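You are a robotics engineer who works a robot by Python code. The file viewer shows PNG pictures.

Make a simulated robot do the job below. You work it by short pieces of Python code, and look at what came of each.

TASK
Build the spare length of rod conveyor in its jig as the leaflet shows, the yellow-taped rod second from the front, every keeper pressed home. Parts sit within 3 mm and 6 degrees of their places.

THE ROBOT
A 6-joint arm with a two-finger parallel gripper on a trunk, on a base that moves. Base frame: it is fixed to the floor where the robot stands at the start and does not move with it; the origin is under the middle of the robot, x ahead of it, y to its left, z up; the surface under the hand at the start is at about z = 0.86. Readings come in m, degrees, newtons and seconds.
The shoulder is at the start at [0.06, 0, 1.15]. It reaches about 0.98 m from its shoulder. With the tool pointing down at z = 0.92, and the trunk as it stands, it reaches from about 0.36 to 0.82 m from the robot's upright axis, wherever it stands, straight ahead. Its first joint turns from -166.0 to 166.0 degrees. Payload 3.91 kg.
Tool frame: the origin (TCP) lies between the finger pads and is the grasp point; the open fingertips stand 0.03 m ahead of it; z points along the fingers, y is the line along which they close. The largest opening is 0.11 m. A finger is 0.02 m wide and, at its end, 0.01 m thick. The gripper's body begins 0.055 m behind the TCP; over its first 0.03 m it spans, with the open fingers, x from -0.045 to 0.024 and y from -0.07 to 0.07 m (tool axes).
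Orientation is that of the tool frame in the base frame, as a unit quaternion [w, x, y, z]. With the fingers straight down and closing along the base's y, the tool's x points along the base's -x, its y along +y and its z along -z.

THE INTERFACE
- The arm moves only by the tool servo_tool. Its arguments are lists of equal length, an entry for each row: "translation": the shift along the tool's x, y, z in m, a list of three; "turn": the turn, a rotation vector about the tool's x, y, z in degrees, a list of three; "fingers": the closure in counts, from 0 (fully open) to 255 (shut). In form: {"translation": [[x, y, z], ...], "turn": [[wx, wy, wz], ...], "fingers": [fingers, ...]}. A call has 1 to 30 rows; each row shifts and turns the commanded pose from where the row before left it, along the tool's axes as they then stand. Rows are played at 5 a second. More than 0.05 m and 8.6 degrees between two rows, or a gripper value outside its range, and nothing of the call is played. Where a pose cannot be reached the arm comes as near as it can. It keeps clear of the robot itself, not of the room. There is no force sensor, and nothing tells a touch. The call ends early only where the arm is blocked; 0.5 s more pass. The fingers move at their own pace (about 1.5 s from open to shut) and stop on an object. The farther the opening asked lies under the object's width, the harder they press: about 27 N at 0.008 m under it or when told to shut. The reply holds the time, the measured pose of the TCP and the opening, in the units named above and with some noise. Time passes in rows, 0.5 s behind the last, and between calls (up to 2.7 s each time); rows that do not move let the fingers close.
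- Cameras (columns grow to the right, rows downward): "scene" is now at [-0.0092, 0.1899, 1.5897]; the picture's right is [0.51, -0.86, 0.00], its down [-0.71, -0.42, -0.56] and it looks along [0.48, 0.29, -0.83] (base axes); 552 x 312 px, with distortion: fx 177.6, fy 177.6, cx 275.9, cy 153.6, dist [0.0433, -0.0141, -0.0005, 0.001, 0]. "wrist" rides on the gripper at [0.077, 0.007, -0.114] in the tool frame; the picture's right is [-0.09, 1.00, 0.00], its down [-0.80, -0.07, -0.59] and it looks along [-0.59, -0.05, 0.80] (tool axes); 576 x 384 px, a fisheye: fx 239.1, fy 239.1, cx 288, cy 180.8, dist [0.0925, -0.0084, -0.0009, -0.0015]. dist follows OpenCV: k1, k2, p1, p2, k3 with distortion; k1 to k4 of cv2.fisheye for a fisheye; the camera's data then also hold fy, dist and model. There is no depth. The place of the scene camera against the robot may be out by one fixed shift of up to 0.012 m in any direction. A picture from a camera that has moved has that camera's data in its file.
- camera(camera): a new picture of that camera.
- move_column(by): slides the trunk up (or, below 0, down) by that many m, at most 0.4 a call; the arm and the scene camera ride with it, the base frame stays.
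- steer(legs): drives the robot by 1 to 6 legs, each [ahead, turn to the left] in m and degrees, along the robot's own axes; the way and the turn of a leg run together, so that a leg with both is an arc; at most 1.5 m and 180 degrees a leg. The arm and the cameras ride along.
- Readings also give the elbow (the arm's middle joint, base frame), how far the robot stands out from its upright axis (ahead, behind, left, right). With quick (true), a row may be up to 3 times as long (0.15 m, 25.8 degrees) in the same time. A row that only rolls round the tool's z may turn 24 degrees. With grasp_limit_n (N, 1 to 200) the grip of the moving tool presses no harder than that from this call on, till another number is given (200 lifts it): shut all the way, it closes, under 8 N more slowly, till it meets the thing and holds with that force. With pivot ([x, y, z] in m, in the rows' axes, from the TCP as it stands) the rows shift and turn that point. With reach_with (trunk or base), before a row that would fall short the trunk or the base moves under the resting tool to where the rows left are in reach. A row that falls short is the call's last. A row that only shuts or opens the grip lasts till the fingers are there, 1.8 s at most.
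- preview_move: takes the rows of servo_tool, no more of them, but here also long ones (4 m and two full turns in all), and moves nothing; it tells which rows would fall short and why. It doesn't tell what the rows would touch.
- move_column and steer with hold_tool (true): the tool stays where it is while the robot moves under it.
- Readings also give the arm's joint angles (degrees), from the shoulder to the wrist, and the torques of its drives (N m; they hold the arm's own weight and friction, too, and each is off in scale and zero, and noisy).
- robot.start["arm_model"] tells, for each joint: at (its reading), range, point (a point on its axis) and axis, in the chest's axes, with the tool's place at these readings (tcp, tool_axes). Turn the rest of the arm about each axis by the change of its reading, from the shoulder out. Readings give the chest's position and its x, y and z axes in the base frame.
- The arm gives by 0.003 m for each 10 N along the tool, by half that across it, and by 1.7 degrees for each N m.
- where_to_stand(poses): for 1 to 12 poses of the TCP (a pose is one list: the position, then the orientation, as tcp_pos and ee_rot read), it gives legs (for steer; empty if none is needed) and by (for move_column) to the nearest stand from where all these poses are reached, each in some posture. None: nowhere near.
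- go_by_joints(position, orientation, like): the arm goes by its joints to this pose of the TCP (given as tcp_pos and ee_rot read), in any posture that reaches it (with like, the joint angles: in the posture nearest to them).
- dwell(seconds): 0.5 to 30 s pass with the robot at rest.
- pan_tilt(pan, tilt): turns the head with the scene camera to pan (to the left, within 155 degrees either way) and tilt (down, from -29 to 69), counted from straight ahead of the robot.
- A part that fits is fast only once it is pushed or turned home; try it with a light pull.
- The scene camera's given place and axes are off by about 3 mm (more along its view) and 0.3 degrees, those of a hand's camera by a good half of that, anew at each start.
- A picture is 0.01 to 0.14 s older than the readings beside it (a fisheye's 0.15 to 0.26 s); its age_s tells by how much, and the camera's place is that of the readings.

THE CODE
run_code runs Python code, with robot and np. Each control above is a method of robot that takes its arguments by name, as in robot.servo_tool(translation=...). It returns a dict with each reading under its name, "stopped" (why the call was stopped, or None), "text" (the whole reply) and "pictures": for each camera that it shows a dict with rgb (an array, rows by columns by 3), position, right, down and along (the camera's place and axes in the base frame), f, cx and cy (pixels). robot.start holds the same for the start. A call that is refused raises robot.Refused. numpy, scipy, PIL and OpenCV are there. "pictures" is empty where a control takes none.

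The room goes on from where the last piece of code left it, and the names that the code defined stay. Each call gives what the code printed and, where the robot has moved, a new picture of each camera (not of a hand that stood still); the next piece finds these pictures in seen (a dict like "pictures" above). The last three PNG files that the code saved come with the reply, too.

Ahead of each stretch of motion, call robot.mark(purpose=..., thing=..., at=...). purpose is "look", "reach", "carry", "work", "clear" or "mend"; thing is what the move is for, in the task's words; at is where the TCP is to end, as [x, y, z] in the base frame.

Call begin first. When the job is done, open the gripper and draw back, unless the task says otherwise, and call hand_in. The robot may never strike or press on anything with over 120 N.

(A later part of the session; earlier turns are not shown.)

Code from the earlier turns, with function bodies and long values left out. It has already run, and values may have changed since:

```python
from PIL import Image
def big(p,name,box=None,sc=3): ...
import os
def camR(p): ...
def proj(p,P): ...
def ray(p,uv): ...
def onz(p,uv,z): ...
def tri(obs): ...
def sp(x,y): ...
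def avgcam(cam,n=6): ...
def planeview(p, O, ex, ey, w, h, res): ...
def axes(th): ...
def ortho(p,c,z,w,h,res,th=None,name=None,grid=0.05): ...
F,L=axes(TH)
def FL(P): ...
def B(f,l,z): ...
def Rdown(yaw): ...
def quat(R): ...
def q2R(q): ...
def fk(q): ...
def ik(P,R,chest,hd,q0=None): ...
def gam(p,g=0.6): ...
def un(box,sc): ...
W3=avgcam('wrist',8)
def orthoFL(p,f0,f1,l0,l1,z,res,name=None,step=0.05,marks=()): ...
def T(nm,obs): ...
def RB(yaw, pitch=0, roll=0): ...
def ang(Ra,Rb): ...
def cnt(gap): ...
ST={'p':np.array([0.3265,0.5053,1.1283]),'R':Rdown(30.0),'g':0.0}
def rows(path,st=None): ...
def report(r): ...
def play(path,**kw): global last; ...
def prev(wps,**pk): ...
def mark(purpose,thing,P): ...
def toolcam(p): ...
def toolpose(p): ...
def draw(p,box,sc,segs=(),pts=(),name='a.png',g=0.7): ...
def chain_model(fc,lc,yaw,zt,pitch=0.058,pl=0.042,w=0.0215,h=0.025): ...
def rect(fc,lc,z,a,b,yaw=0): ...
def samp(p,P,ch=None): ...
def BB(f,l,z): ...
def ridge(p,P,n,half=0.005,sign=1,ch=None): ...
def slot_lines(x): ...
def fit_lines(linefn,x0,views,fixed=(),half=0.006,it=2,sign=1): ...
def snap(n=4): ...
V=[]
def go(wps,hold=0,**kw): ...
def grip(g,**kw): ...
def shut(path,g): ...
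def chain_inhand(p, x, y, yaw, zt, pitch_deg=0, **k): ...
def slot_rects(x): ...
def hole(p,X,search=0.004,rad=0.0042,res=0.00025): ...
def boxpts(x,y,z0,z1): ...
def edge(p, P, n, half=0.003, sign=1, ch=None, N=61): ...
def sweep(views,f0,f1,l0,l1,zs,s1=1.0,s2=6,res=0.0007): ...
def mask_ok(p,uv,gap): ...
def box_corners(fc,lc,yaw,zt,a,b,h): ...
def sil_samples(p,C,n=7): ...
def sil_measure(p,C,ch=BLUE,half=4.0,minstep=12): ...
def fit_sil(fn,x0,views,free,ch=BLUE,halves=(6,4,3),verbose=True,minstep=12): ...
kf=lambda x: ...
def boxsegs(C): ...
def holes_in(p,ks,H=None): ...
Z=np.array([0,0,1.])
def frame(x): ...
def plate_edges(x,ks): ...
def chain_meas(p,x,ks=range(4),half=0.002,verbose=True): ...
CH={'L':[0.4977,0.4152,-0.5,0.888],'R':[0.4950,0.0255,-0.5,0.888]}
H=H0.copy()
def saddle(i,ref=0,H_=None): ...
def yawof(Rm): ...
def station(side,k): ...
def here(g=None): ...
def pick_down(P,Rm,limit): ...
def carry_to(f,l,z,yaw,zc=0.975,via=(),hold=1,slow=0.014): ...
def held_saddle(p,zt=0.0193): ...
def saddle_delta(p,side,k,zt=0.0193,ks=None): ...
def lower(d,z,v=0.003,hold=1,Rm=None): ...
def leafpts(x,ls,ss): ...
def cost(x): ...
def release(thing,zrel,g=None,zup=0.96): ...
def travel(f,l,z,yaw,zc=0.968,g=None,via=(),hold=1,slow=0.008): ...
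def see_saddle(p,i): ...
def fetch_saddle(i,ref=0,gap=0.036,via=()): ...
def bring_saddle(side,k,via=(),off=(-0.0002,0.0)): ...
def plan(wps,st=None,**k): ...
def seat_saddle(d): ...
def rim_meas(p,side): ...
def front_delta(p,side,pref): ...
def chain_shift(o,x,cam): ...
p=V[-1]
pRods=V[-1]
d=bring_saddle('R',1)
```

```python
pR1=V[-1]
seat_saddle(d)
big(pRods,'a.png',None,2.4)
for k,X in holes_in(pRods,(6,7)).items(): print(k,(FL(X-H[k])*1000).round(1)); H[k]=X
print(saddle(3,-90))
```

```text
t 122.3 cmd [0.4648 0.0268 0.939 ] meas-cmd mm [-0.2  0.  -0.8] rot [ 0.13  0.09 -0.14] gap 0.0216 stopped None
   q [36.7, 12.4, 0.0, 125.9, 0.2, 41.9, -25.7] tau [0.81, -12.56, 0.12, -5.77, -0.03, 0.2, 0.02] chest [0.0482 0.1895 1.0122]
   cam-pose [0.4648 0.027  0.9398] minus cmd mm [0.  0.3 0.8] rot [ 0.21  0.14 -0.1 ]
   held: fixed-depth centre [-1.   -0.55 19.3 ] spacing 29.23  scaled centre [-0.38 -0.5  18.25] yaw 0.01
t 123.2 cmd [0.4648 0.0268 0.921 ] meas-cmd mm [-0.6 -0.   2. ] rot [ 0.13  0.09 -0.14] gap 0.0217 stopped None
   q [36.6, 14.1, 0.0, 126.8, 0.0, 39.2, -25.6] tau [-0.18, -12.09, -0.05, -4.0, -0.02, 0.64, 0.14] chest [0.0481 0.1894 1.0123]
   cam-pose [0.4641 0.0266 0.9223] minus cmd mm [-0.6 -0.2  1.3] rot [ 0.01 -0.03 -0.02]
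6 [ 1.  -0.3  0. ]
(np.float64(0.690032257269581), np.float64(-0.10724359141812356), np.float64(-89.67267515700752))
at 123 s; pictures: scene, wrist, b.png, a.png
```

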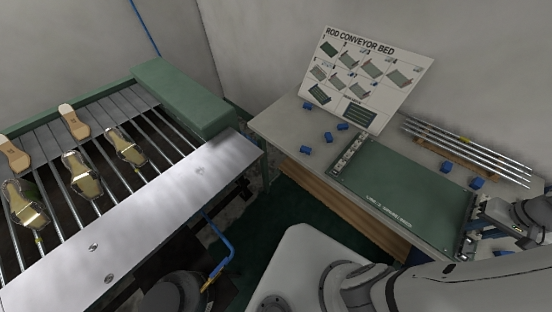

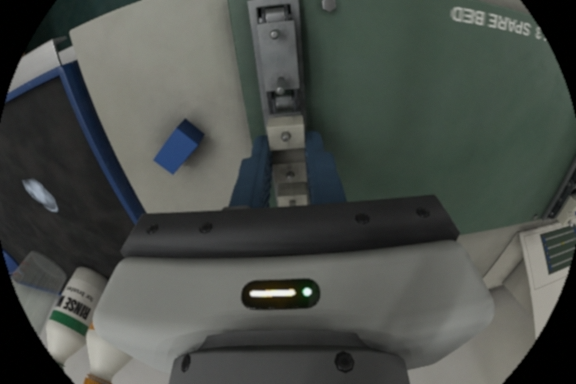

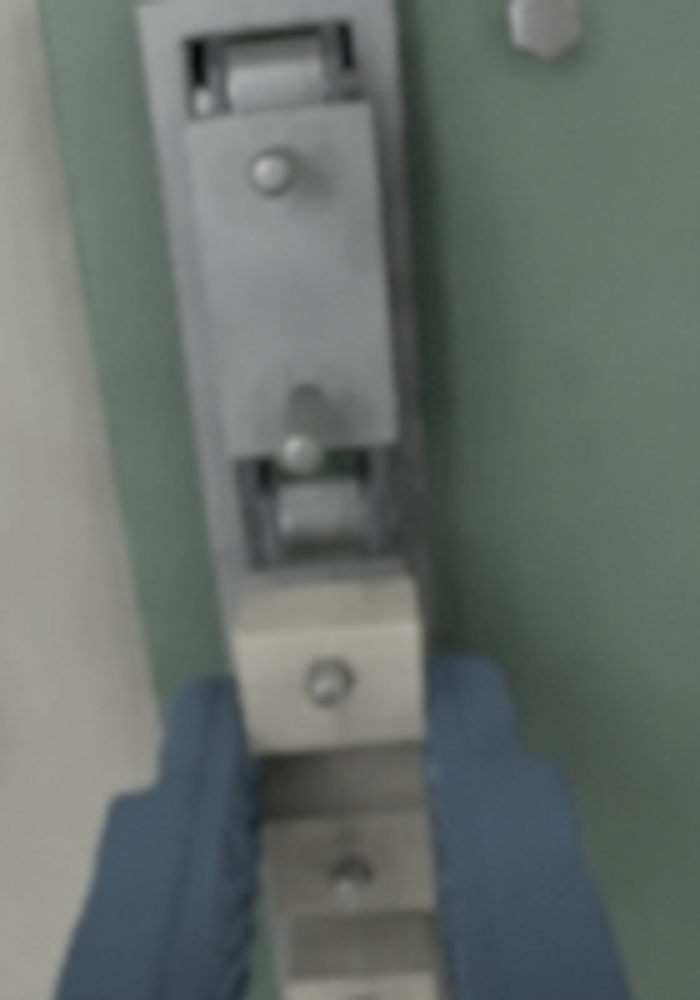

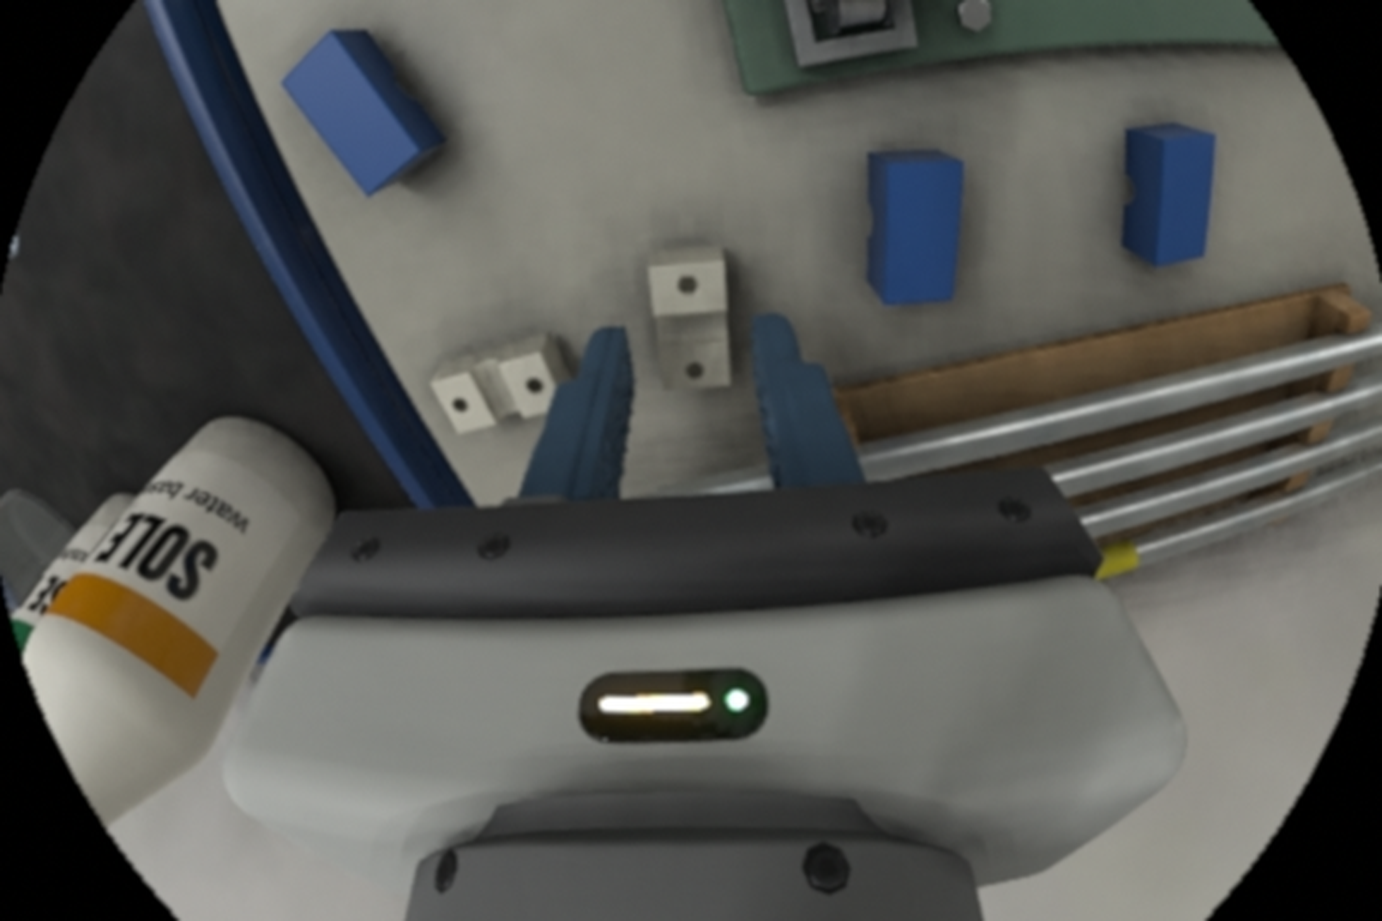

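```python
release('saddle',0.9222,g=cnt(0.034))
H[7]=H[6]+B(0.0008,0.029,0)
fetch_saddle(3,-90,0.034)
pRods2=V[-1]
T_=FL(station('R',0)); mark('carry','saddle',B(T_[0],T_[1],0.923))
carry_to(T_[0]-0.0005,T_[1],0.9515,-0.5,zc=0.978)
p=snap(6); draw(p,(220,0,360,200),6,*chain_model(*CH['R'],w=0.022),'a.png')
d=front_delta(p,'R',pR1)
big(pRods2,'b.png',None,2.4)
```

```text
t 124.0 cmd [0.4648 0.0268 0.9222] meas-cmd mm [-0.7  0.1  0.4] rot [ 0.02  0.11 -0.03] gap 0.0336 stopped None
   q [36.6, 14.1, 0.0, 126.8, 0.0, 39.1, -25.6] tau [0.72, -13.08, 0.13, -5.77, 0.0, 0.27, 0.05] chest [0.0482 0.1895 1.0122]
t 128.0 cmd [ 0.6905 -0.1069  0.92  ] meas-cmd mm [-0.1  1.7  0.3] rot [0.03 0.16 0.32] gap 0.0336 stopped None
   q [38.4, 45.9, 0.0, 71.8, 0.0, 62.4, 63.5] tau [0.12, -24.13, -0.08, -7.71, -0.09, 0.24, 0.07] chest [0.0484 0.1894 1.0122]
   cam-pose [ 0.6898 -0.1066  0.9196] minus cmd mm [-0.7  0.3 -0.4] rot [0.01 0.17 0.21]
   saddle 3 at 0.6892 -0.1072 yaw -90.77 spacing 28.71; from tool f -0.66 l -0.60 mm yaw 0.59
t 130.0 cmd [ 0.6899 -0.1075  0.8925] meas-cmd mm [-0.5  1.4  0.7] rot [0.03 0.16 0.23] gap 0.0217 stopped None
   q [38.5, 47.7, 0.0, 73.0, -0.1, 59.4, 63.0] tau [0.34, -24.41, 0.27, -7.01, -0.04, 0.24, 0.07] chest [0.0483 0.1894 1.0122]
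t 134.4 cmd [0.4075 0.0266 0.9515] meas-cmd mm [-0.9  0.2  0. ] rot [0.29 0.3  0.1 ] gap 0.0218 stopped None
   q [40.9, 5.1, 0.0, 133.2, 0.1, 42.0, -29.9] tau [1.05, -9.9, 0.51, -5.73, -0.08, 0.26, 0.05] chest [0.0483 0.1894 1.0122]
   cam-pose [0.4079 0.0267 0.9523] minus cmd mm [0.4 0.2 0.8] rot [0.15 0.24 0.02]
   along [-0.56 -1.43 -1.23] -> [-0.84 -1.37] across [-0.69]
   rim ref [ 0.01 -1.43 -1.82] now [-1.38 -0.34 -1.31]
   near edge says along [np.float64(-0.73)]
   plate sides say across [0.23 0.72]
   held: fixed-depth centre [-0.58 -0.57 19.3 ] spacing 29.13  scaled centre [-0.23 -0.54 18.7 ] yaw -0.09
   chain shift [-2.23  0.42  0.  ] delta [-2.37  0.74  0.  ]
at 134 s; pictures: scene, wrist, a.png, b.png
```

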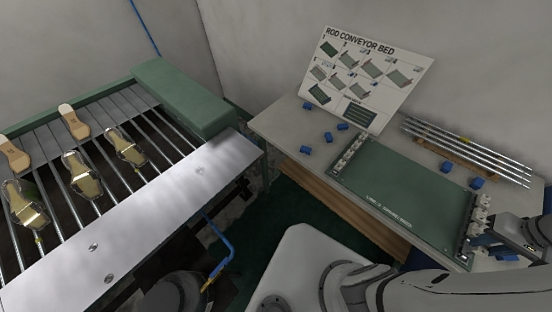

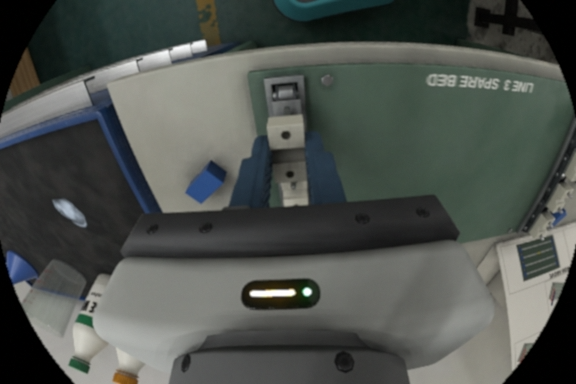

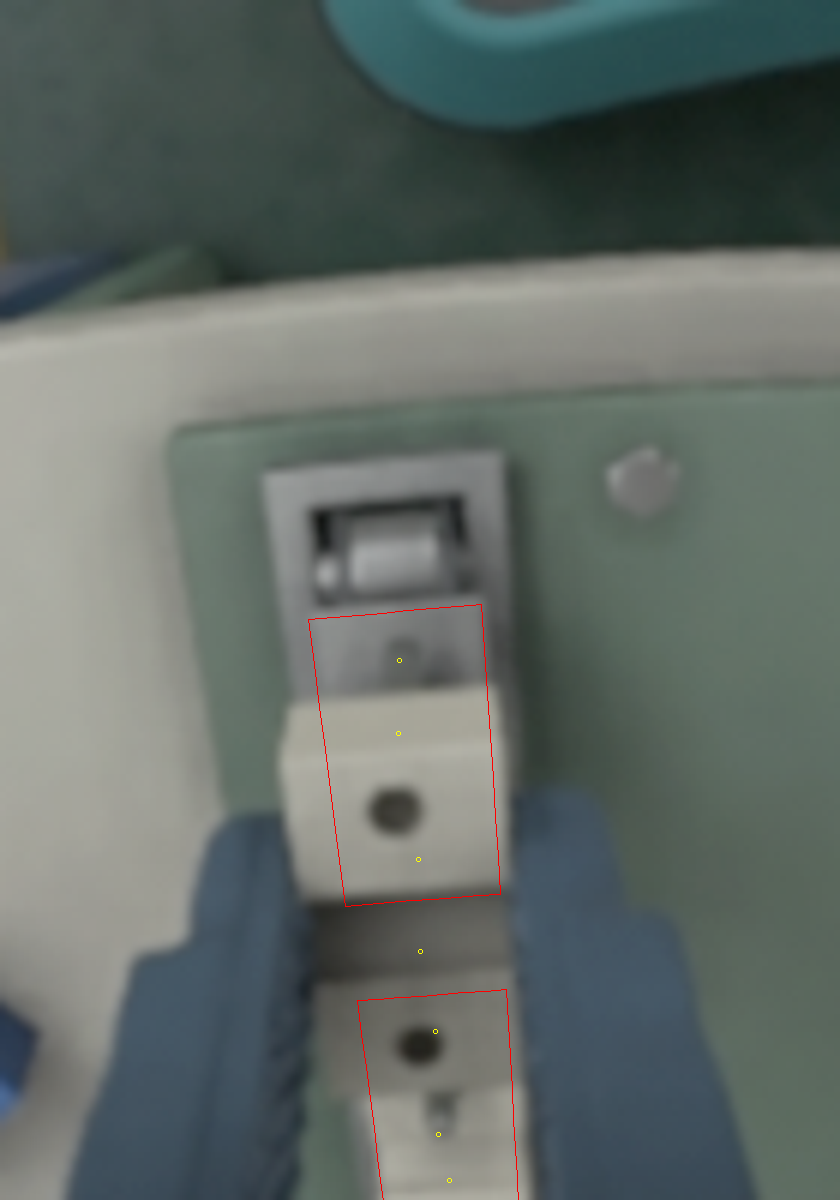

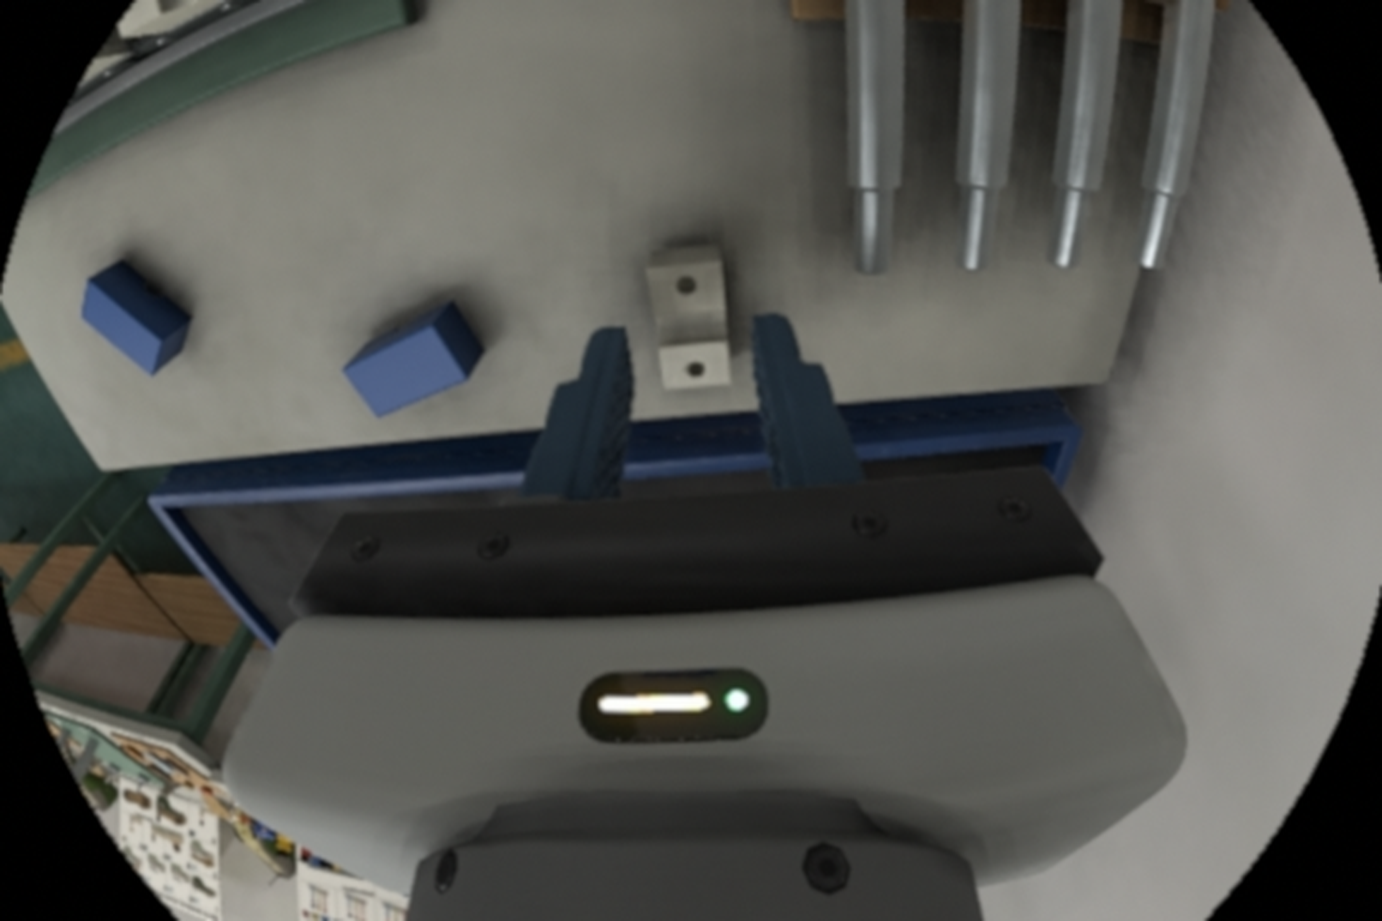

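```python
seat_saddle(B(-0.00045,0.00075,0))
big(pRods2,'a.png',(340,0,520,130),8)
big(gam(W3,0.8),'c.png',(80,175,240,235),9)
```

```text
t 135.5 cmd [0.4071 0.0273 0.939 ] meas-cmd mm [ 0.2 -1.5  0.2] rot [0.27 0.19 0.1 ] gap 0.0218 stopped None
   q [40.9, 6.3, 0.0, 134.1, 0.1, 39.8, -29.8] tau [0.66, -10.24, 0.26, -5.53, 0.01, 0.25, 0.09] chest [0.0483 0.1894 1.0122]
   cam-pose [0.4058 0.0276 0.9388] minus cmd mm [-1.3  0.2 -0.2] rot [ 0.25  0.17 -0.  ]
   held: fixed-depth centre [-0.56 -0.59 19.3 ] spacing 29.11  scaled centre [-0.28 -0.56 18.81] yaw -0.05
t 136.4 cmd [0.4071 0.0273 0.921 ] meas-cmd mm [-0.6 -0.2  1.7] rot [0.27 0.19 0.1 ] gap 0.0222 stopped None
   q [40.8, 8.4, 0.0, 135.0, 0.1, 36.8, -29.8] tau [0.25, -9.52, 0.07, -4.34, -0.24, 0.27, 0.11] chest [0.048  0.1896 1.0123]
   cam-pose [0.4073 0.0276 0.9241] minus cmd mm [0.2 0.3 3.1] rot [ 0.1   0.19 -0.04]
at 136 s; pictures: scene, wrist, b.png, a.png, c.png
```

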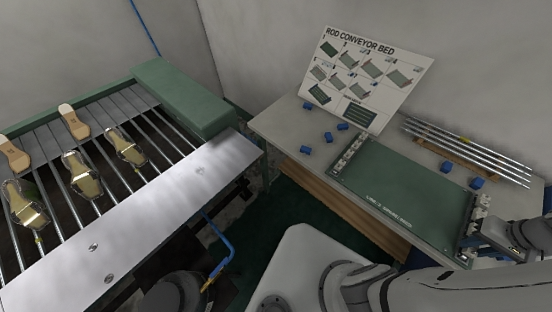

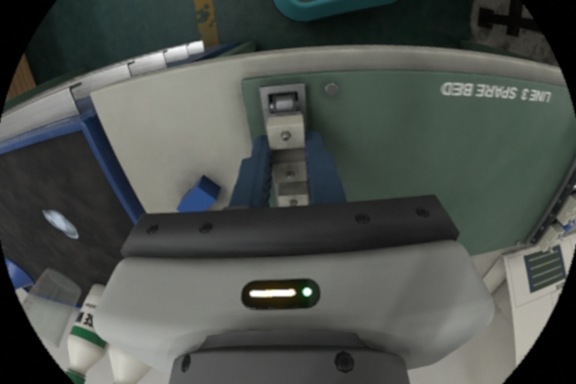

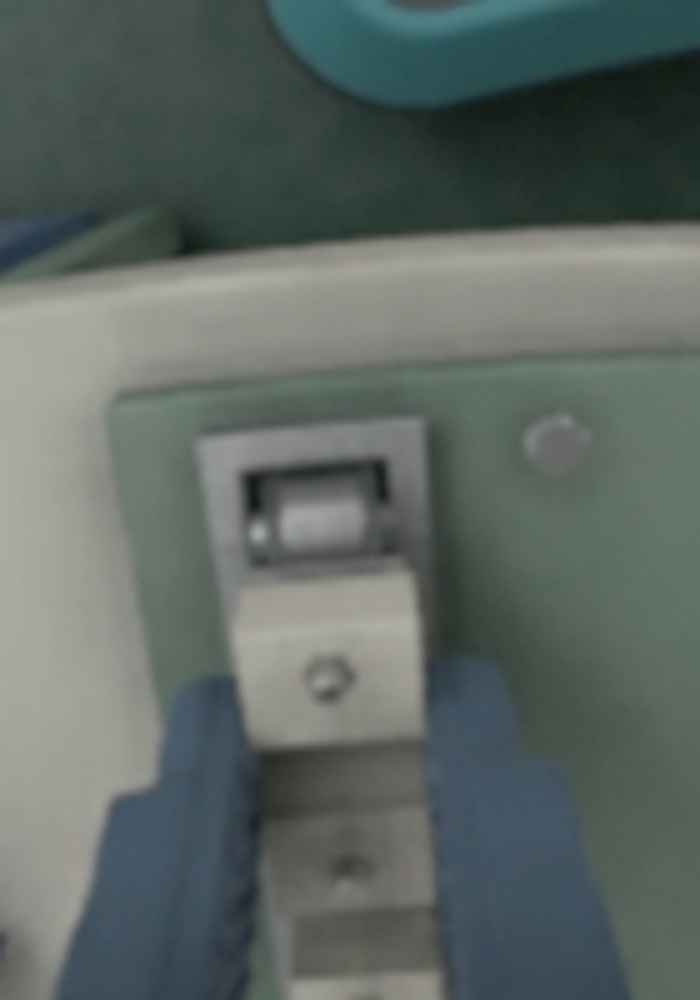

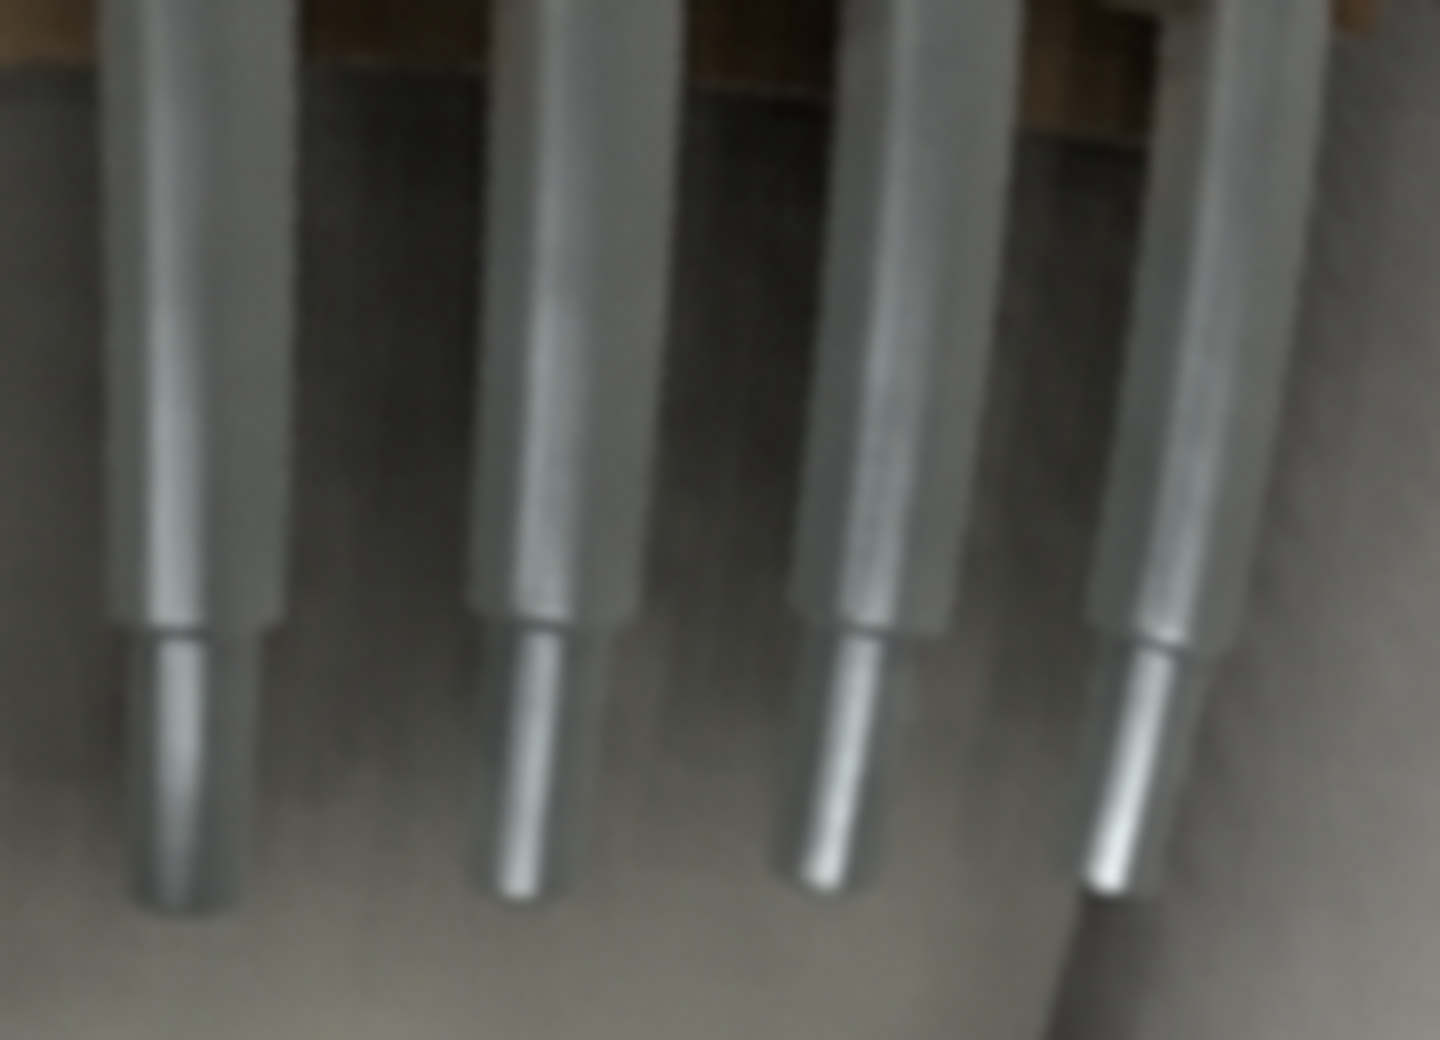

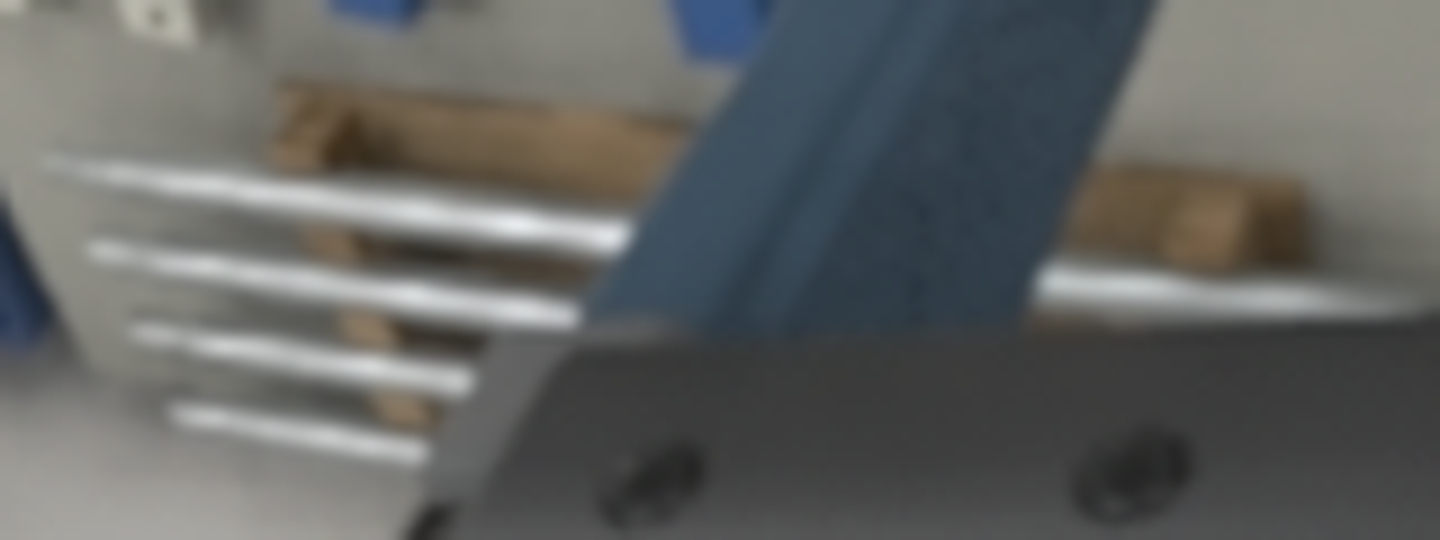

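```python
ua=un((340,0),8); uc=un((80,175),9)
ends2=[(182,915),(518,900),(820,892),(1105,895)]; ends3=[(45,158),(90,248),(132,330),(170,412)]
for a,b in zip(ends2,ends3): T('end',[(pRods2,ua(*a)),(W3,uc(*b))])
for z in(0.885,0.89,0.895):
    print(z)
    for a,b in zip([(104,290),(485,683),(838,1020),(1158,1328)],[(195,630),(553,622),(868,630),(1160,645)]):
        P=FL(onz(pRods2,[ua(a[0],50),ua(a[1],50),ua(*b)],z)); r_=ray(pRods2,[ua(a[0],50),ua(a[1],50)]); dist=np.linalg.norm(onz(pRods2,ua(sum(a)/2,50),z)[0]-pRods2['position'])
        print('  f %.4f dia %.1f shoulder'%(P[:2,0].mean(),np.arccos(r_[0]@r_[1])*dist*1000),P[2].round(4))
print('table back corner',FL(onz(pRods2,(1108/2.4,381/2.4),0.859)),FL(onz(pRods2,(1135/2.4,285/2.4),0.859)))
print('cart back',FL(onz(pRods2,(1080/2.4,428/2.4),0.84)))
orthoFL(pRods,0.62,0.90,-0.1,0.36,0.89,0.00035,'a.png',step=0.02)
```

```text
end [ 0.7401 -0.0891  0.8869] [[-0.4, 0.5], [0.1, 0.1]]
end [ 0.7704 -0.0888  0.887 ] [[0.8, -0.3], [-0.1, -0.2]]
end [ 0.801  -0.0892  0.8863] [[1.5, -0.3], [-0.2, -0.4]]
end [ 0.8325 -0.0896  0.8872] [[1.4, 0.0], [-0.1, -0.4]]
0.885
  f 0.7418 dia 13.0 shoulder [ 0.7413 -0.0657  0.885 ]
  f 0.7714 dia 14.4 shoulder [ 0.7713 -0.0659  0.885 ]
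  f 0.8012 dia 14.1 shoulder [ 0.801  -0.0663  0.885 ]
  f 0.8331 dia 14.3 shoulder [ 0.833  -0.0665  0.885 ]
0.89
  f 0.7403 dia 12.6 shoulder [ 0.7398 -0.0645  0.89  ]
  f 0.7689 dia 14.0 shoulder [ 0.7688 -0.0647  0.89  ]
  f 0.7978 dia 13.6 shoulder [ 0.7975 -0.0651  0.89  ]
  f 0.8286 dia 13.8 shoulder [ 0.8285 -0.0653  0.89  ]
0.895
  f 0.7388 dia 12.2 shoulder [ 0.7384 -0.0633  0.895 ]
  f 0.7664 dia 13.5 shoulder [ 0.7664 -0.0635  0.895 ]
  f 0.7943 dia 13.2 shoulder [ 0.7941 -0.0639  0.895 ]
  f 0.8240 dia 13.4 shoulder [ 0.8239 -0.0641  0.895 ]
table back corner [[ 0.853458   -0.14987996  0.859     ]] [[ 0.85333814 -0.10809243  0.859     ]]
cart back [[ 0.8629095  -0.18823768  0.84      ]]
at 136 s; pictures: a.png
```

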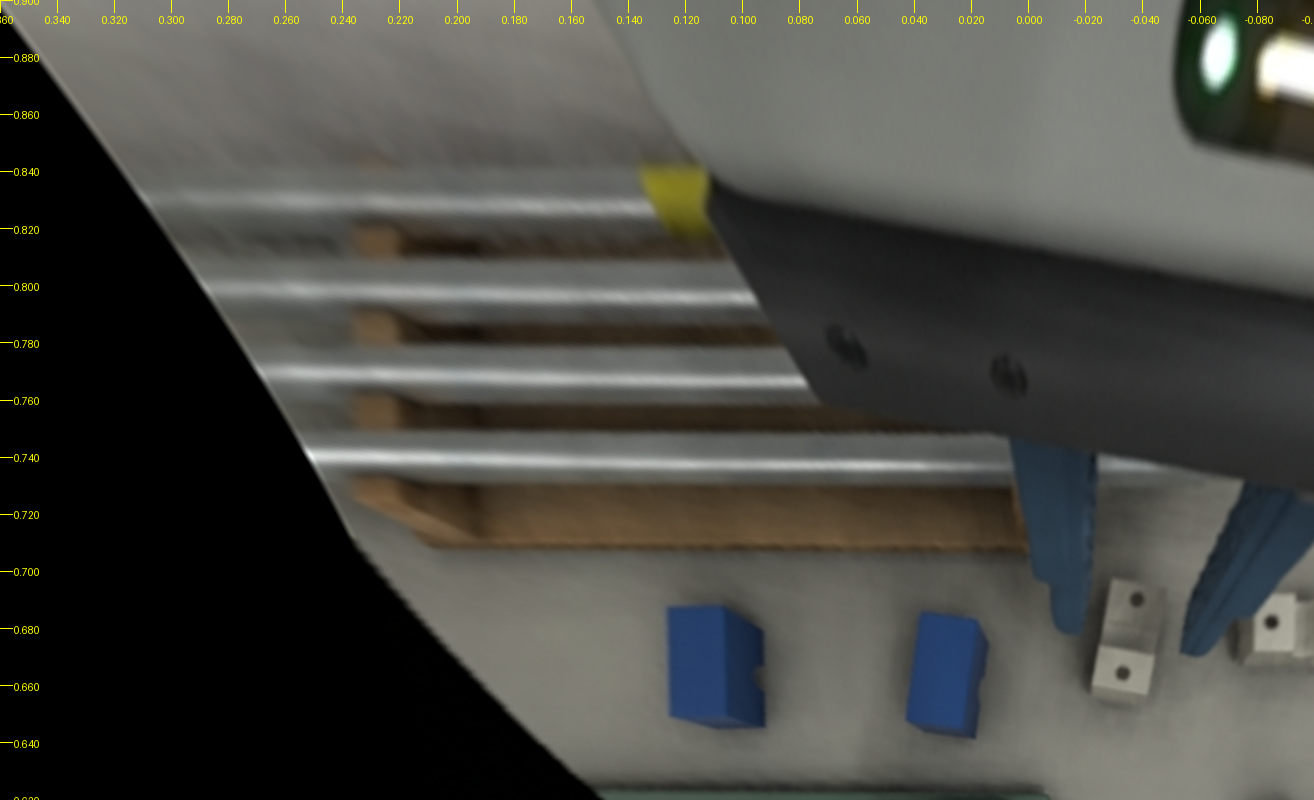

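```python
release('saddle',0.9225,g=cnt(0.034))
mark('reach','rod',B(0.741,0.118,0.909))
p0=FL(ST['p'])
go([dict(p=B(p0[0],p0[1],0.975),r=0.02),dict(p=B(0.645,0.16,1.02),R=RB(-0.5),g=cnt(0.020))],hold=3,vend=0.003,acc=0.012)
pA=snap(8)
orthoFL(pA,0.53,0.88,-0.13,0.47,0.887,0.0004,'a.png',step=0.02)
```

```text
t 137.2 cmd [0.4071 0.0273 0.9225] meas-cmd mm [-0.5 -0.1  0. ] rot [0.15 0.21 0.1 ] gap 0.0339 stopped None
   q [40.8, 8.4, 0.0, 135.1, 0.0, 36.8, -29.7] tau [0.69, -10.37, 0.38, -5.62, -0.04, 0.31, 0.03] chest [0.0482 0.1895 1.0122]
t 140.1 cmd [0.645 0.16  1.02 ] meas-cmd mm [-1.   0.1 -0.9] rot [-0.07  0.25  0.33] gap 0.0197 stopped None
   q [14.9, 23.6, 0.0, 94.3, -0.1, 62.4, -4.1] tau [1.04, -18.43, -0.02, -7.33, -0.02, 0.24, 0.02] chest [0.0483 0.1895 1.0122]
   cam-pose [0.6449 0.1602 1.019 ] minus cmd mm [-0.1  0.2 -1. ] rot [-0.1   0.3   0.35]
at 140 s; pictures: scene, wrist, a.png
```

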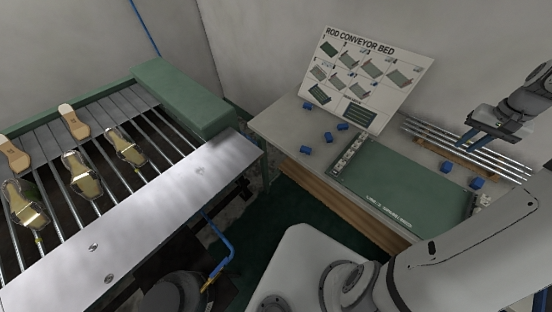

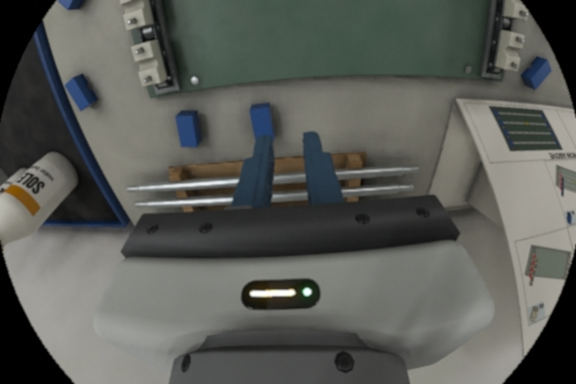

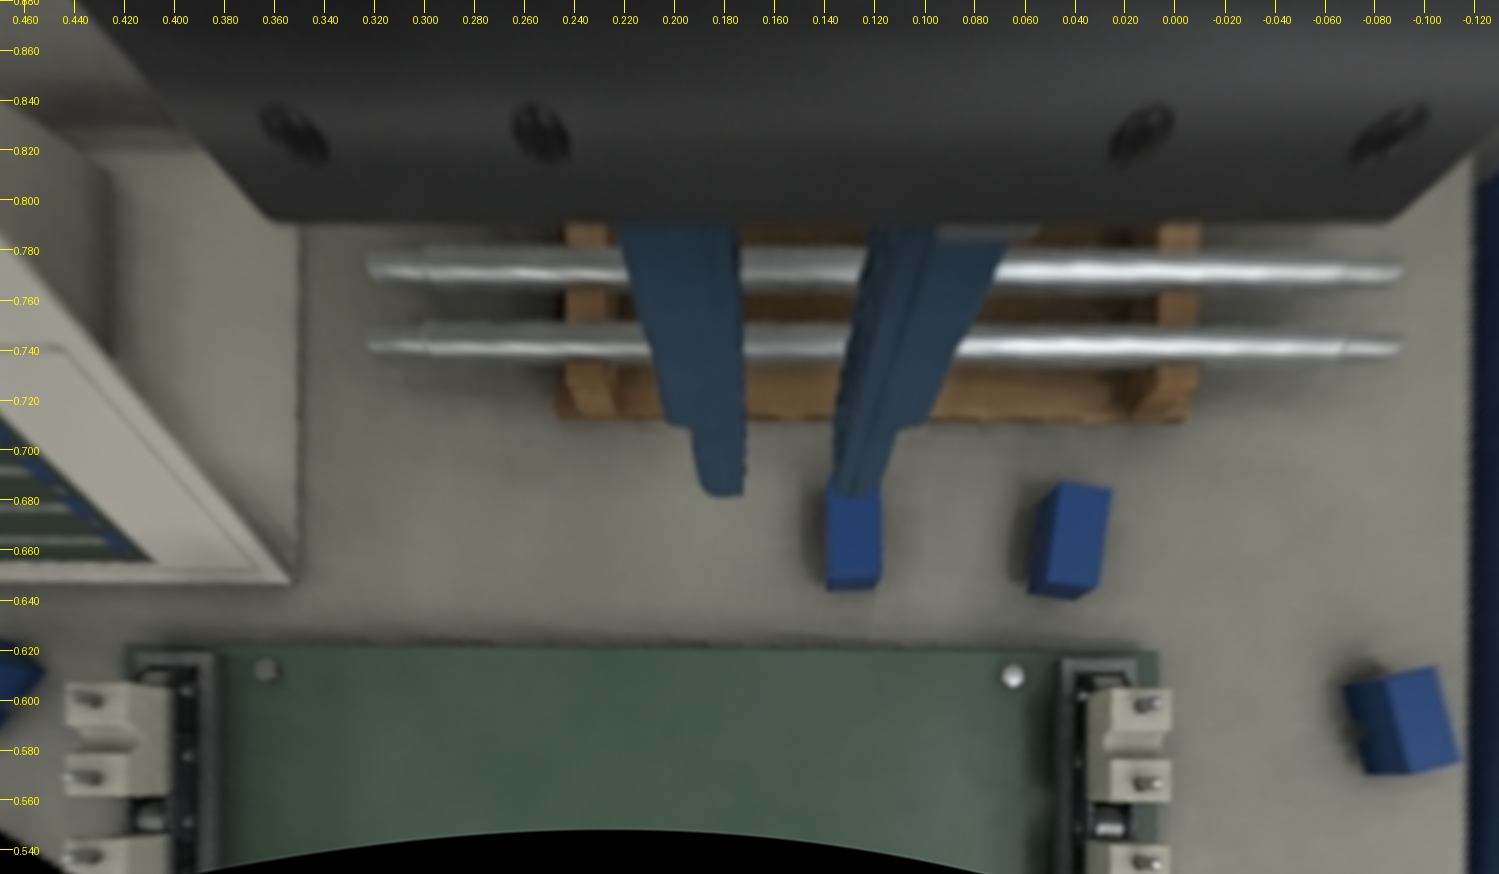

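```python
def rod_model(fc,lc,zc,yaw=-0.5,hb=0.183,ht=0.206,rb=0.007,rj=0.005):
    t=np.radians(yaw); ax=L*np.cos(t)-F*np.sin(t); ay=np.cross(ax,Z); C=B(fc,lc,zc); segs=[]
    a=np.linspace(0,2*np.pi,17)
    for sg in(1,-1):
        for h,r_ in((hb,rb),(ht,rj)):
            segs.append([C+ax*sg*h+r_*(np.cos(u)*ay+np.sin(u)*Z) for u in a])
    return segs
def sad_model(side,k,zt=0.9035):
    c=FL(station(side,k)); return boxsegs(box_corners(c[0],c[1],-0.5,zt,0.042,0.022,0.0155))
def hstack(ims,name):
    h=max(i.height for i in ims); W=Image.new('RGB',(sum(i.width for i in ims),h)); x=0
    for i in ims: W.paste(i,(x,0)); x+=i.width
    W.save(name)
def vstack(ims,name):
    w=max(i.width for i in ims); W=Image.new('RGB',(w,sum(i.height for i in ims))); y=0
    for i in ims: W.paste(i,(0,y)); y+=i.height
    W.save(name)
sg=rod_model(0.7418,0.1165,0.887)+rod_model(0.7718,0.1162,0.887)
a=draw(pA,(120,175,165,215),16,sg,name=None,g=0.9); b=draw(pA,(380,158,425,198),16,sg,name=None,g=0.9); hstack([a,b],'a.png')
a=draw(pA,(120,175,165,215),16,name=None,g=0.9); b=draw(pA,(380,158,425,198),16,name=None,g=0.9); hstack([a,b],'b.png')
sg=sad_model('L',3)+sad_model('L',2)+sad_model('R',3)+sad_model('R',2)
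a=draw(pA,(115,0,185,100),10,sg,name=None); b=draw(pA,(470,0,540,100),10,sg,name=None); hstack([a,b],'c.png')
```

```text
at 140 s; pictures: a.png, b.png, c.png
```

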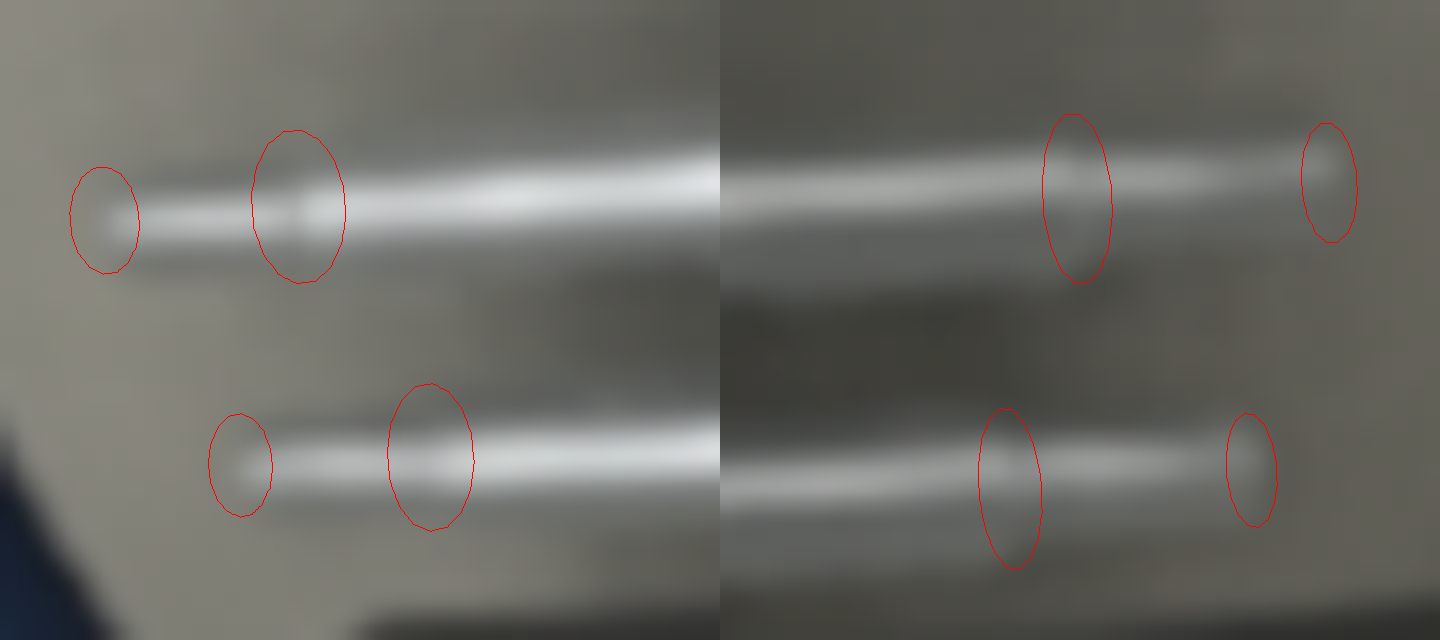

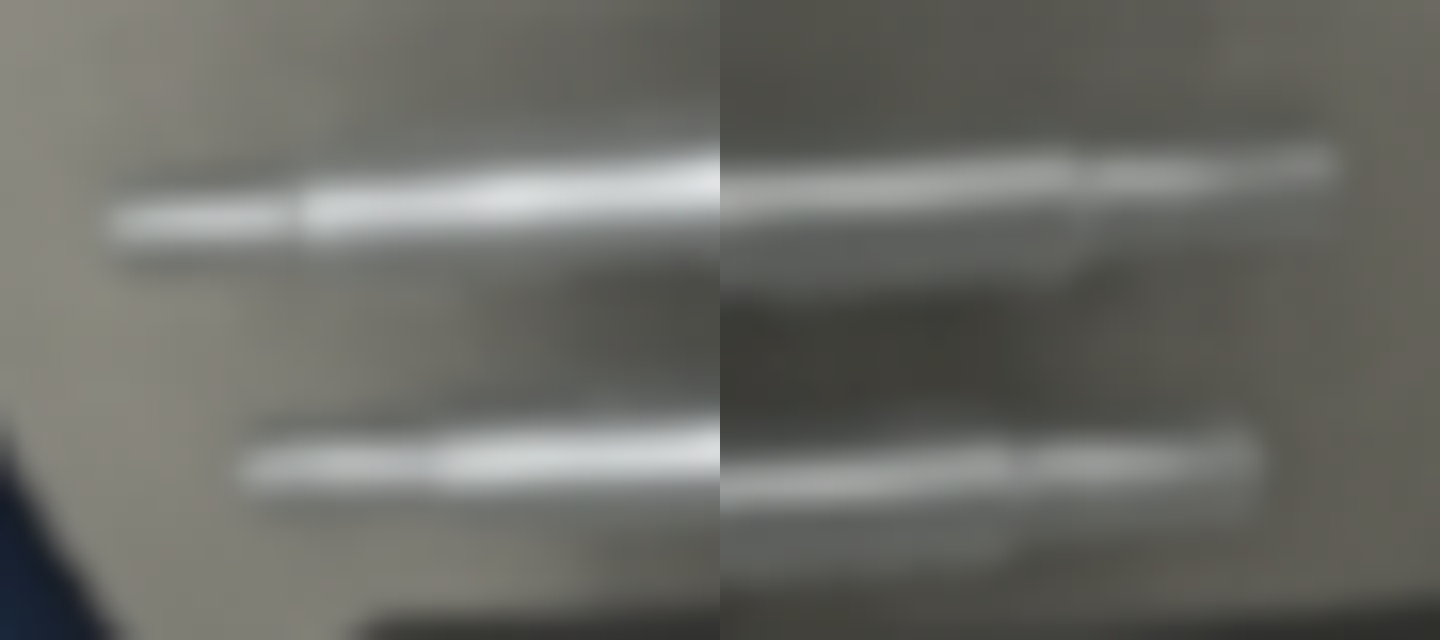

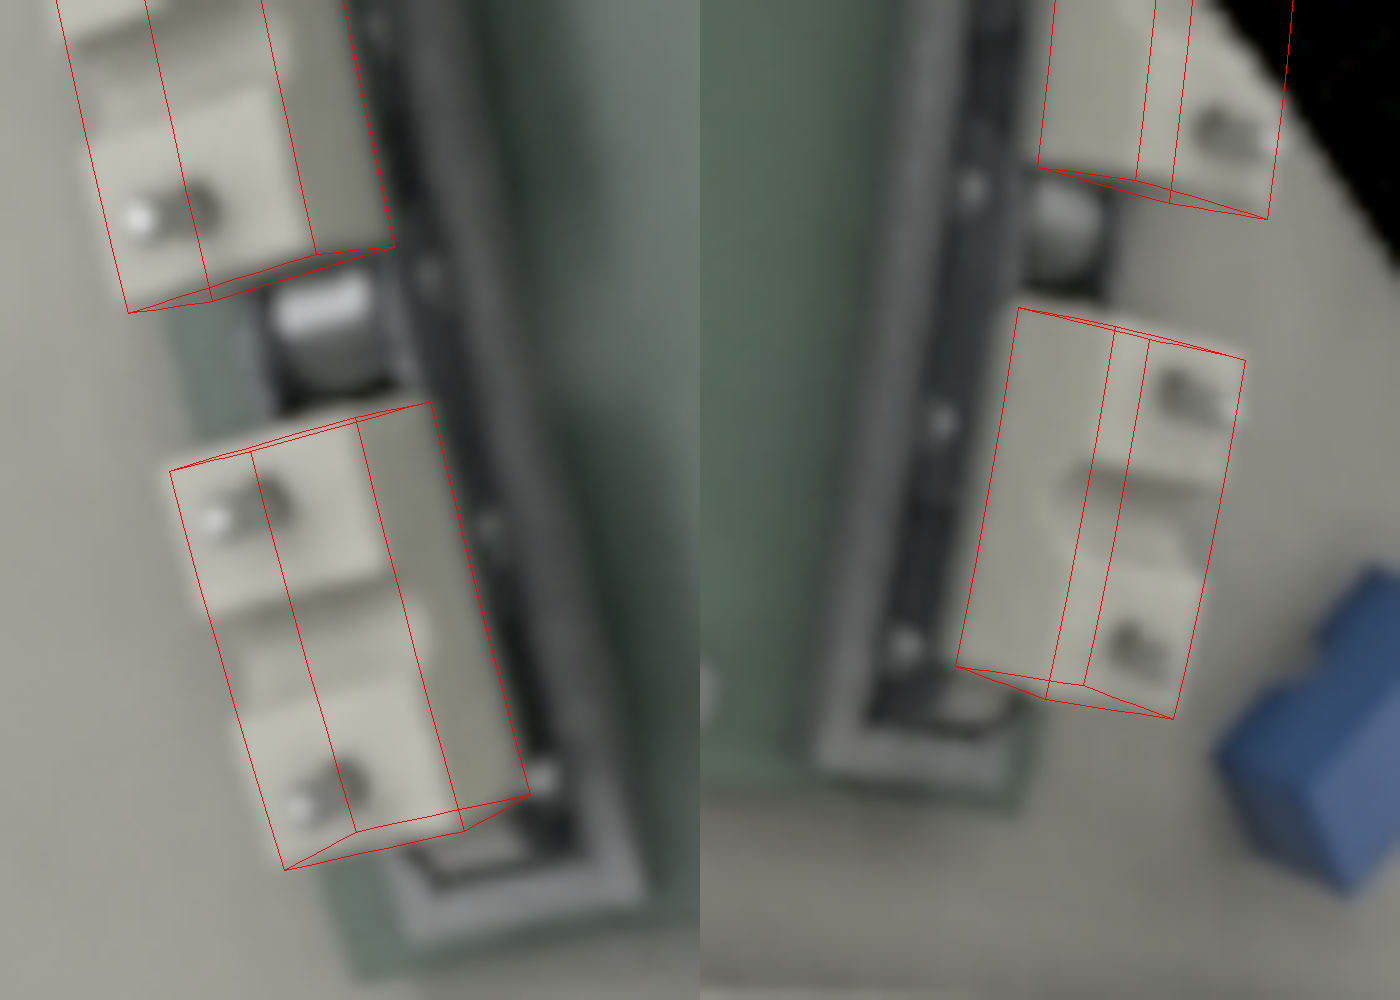

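```python
def rod_profile(p,l0,l1,f0,f1,z,ch=None):
    fs=np.arange(f0,f1,0.0002); ls=np.linspace(l0,l1,15); ff,ll=np.meshgrid(fs,ls); return fs,samp(p,BB(ff,ll,z),ch).mean(0)
import matplotlib; 
```

```text
Traceback (most recent call last):
  File "code65", line 3, in <module>
    import matplotlib;
    ^^^^^^^^^^^^^^^^^
ModuleNotFoundError: No module named 'matplotlib'
at 140 s; pictures: none, as the robot has not moved
```

```python
def strip(p,f0,f1,l0,l1,z,res=0.0002,g=0.75,step=0.01):
    orthoFL(gam(p,g),f0,f1,l0,l1,z,res,'_t.png',step=step); im=Image.open('_t.png').copy(); os.remove('_t.png'); return im
z=0.887
hstack([strip(pRods2,0.72,0.85,-0.10,-0.01,z),strip(pA,0.72,0.85,-0.10,-0.01,z),strip(W3,0.72,0.85,-0.10,-0.01,z)],'a.png')
hstack([strip(pRods,0.70,0.85,0.17,0.26,z),strip(pA,0.70,0.85,0.17,0.33,z)],'b.png')
```

```text
at 140 s; pictures: a.png, b.png
```

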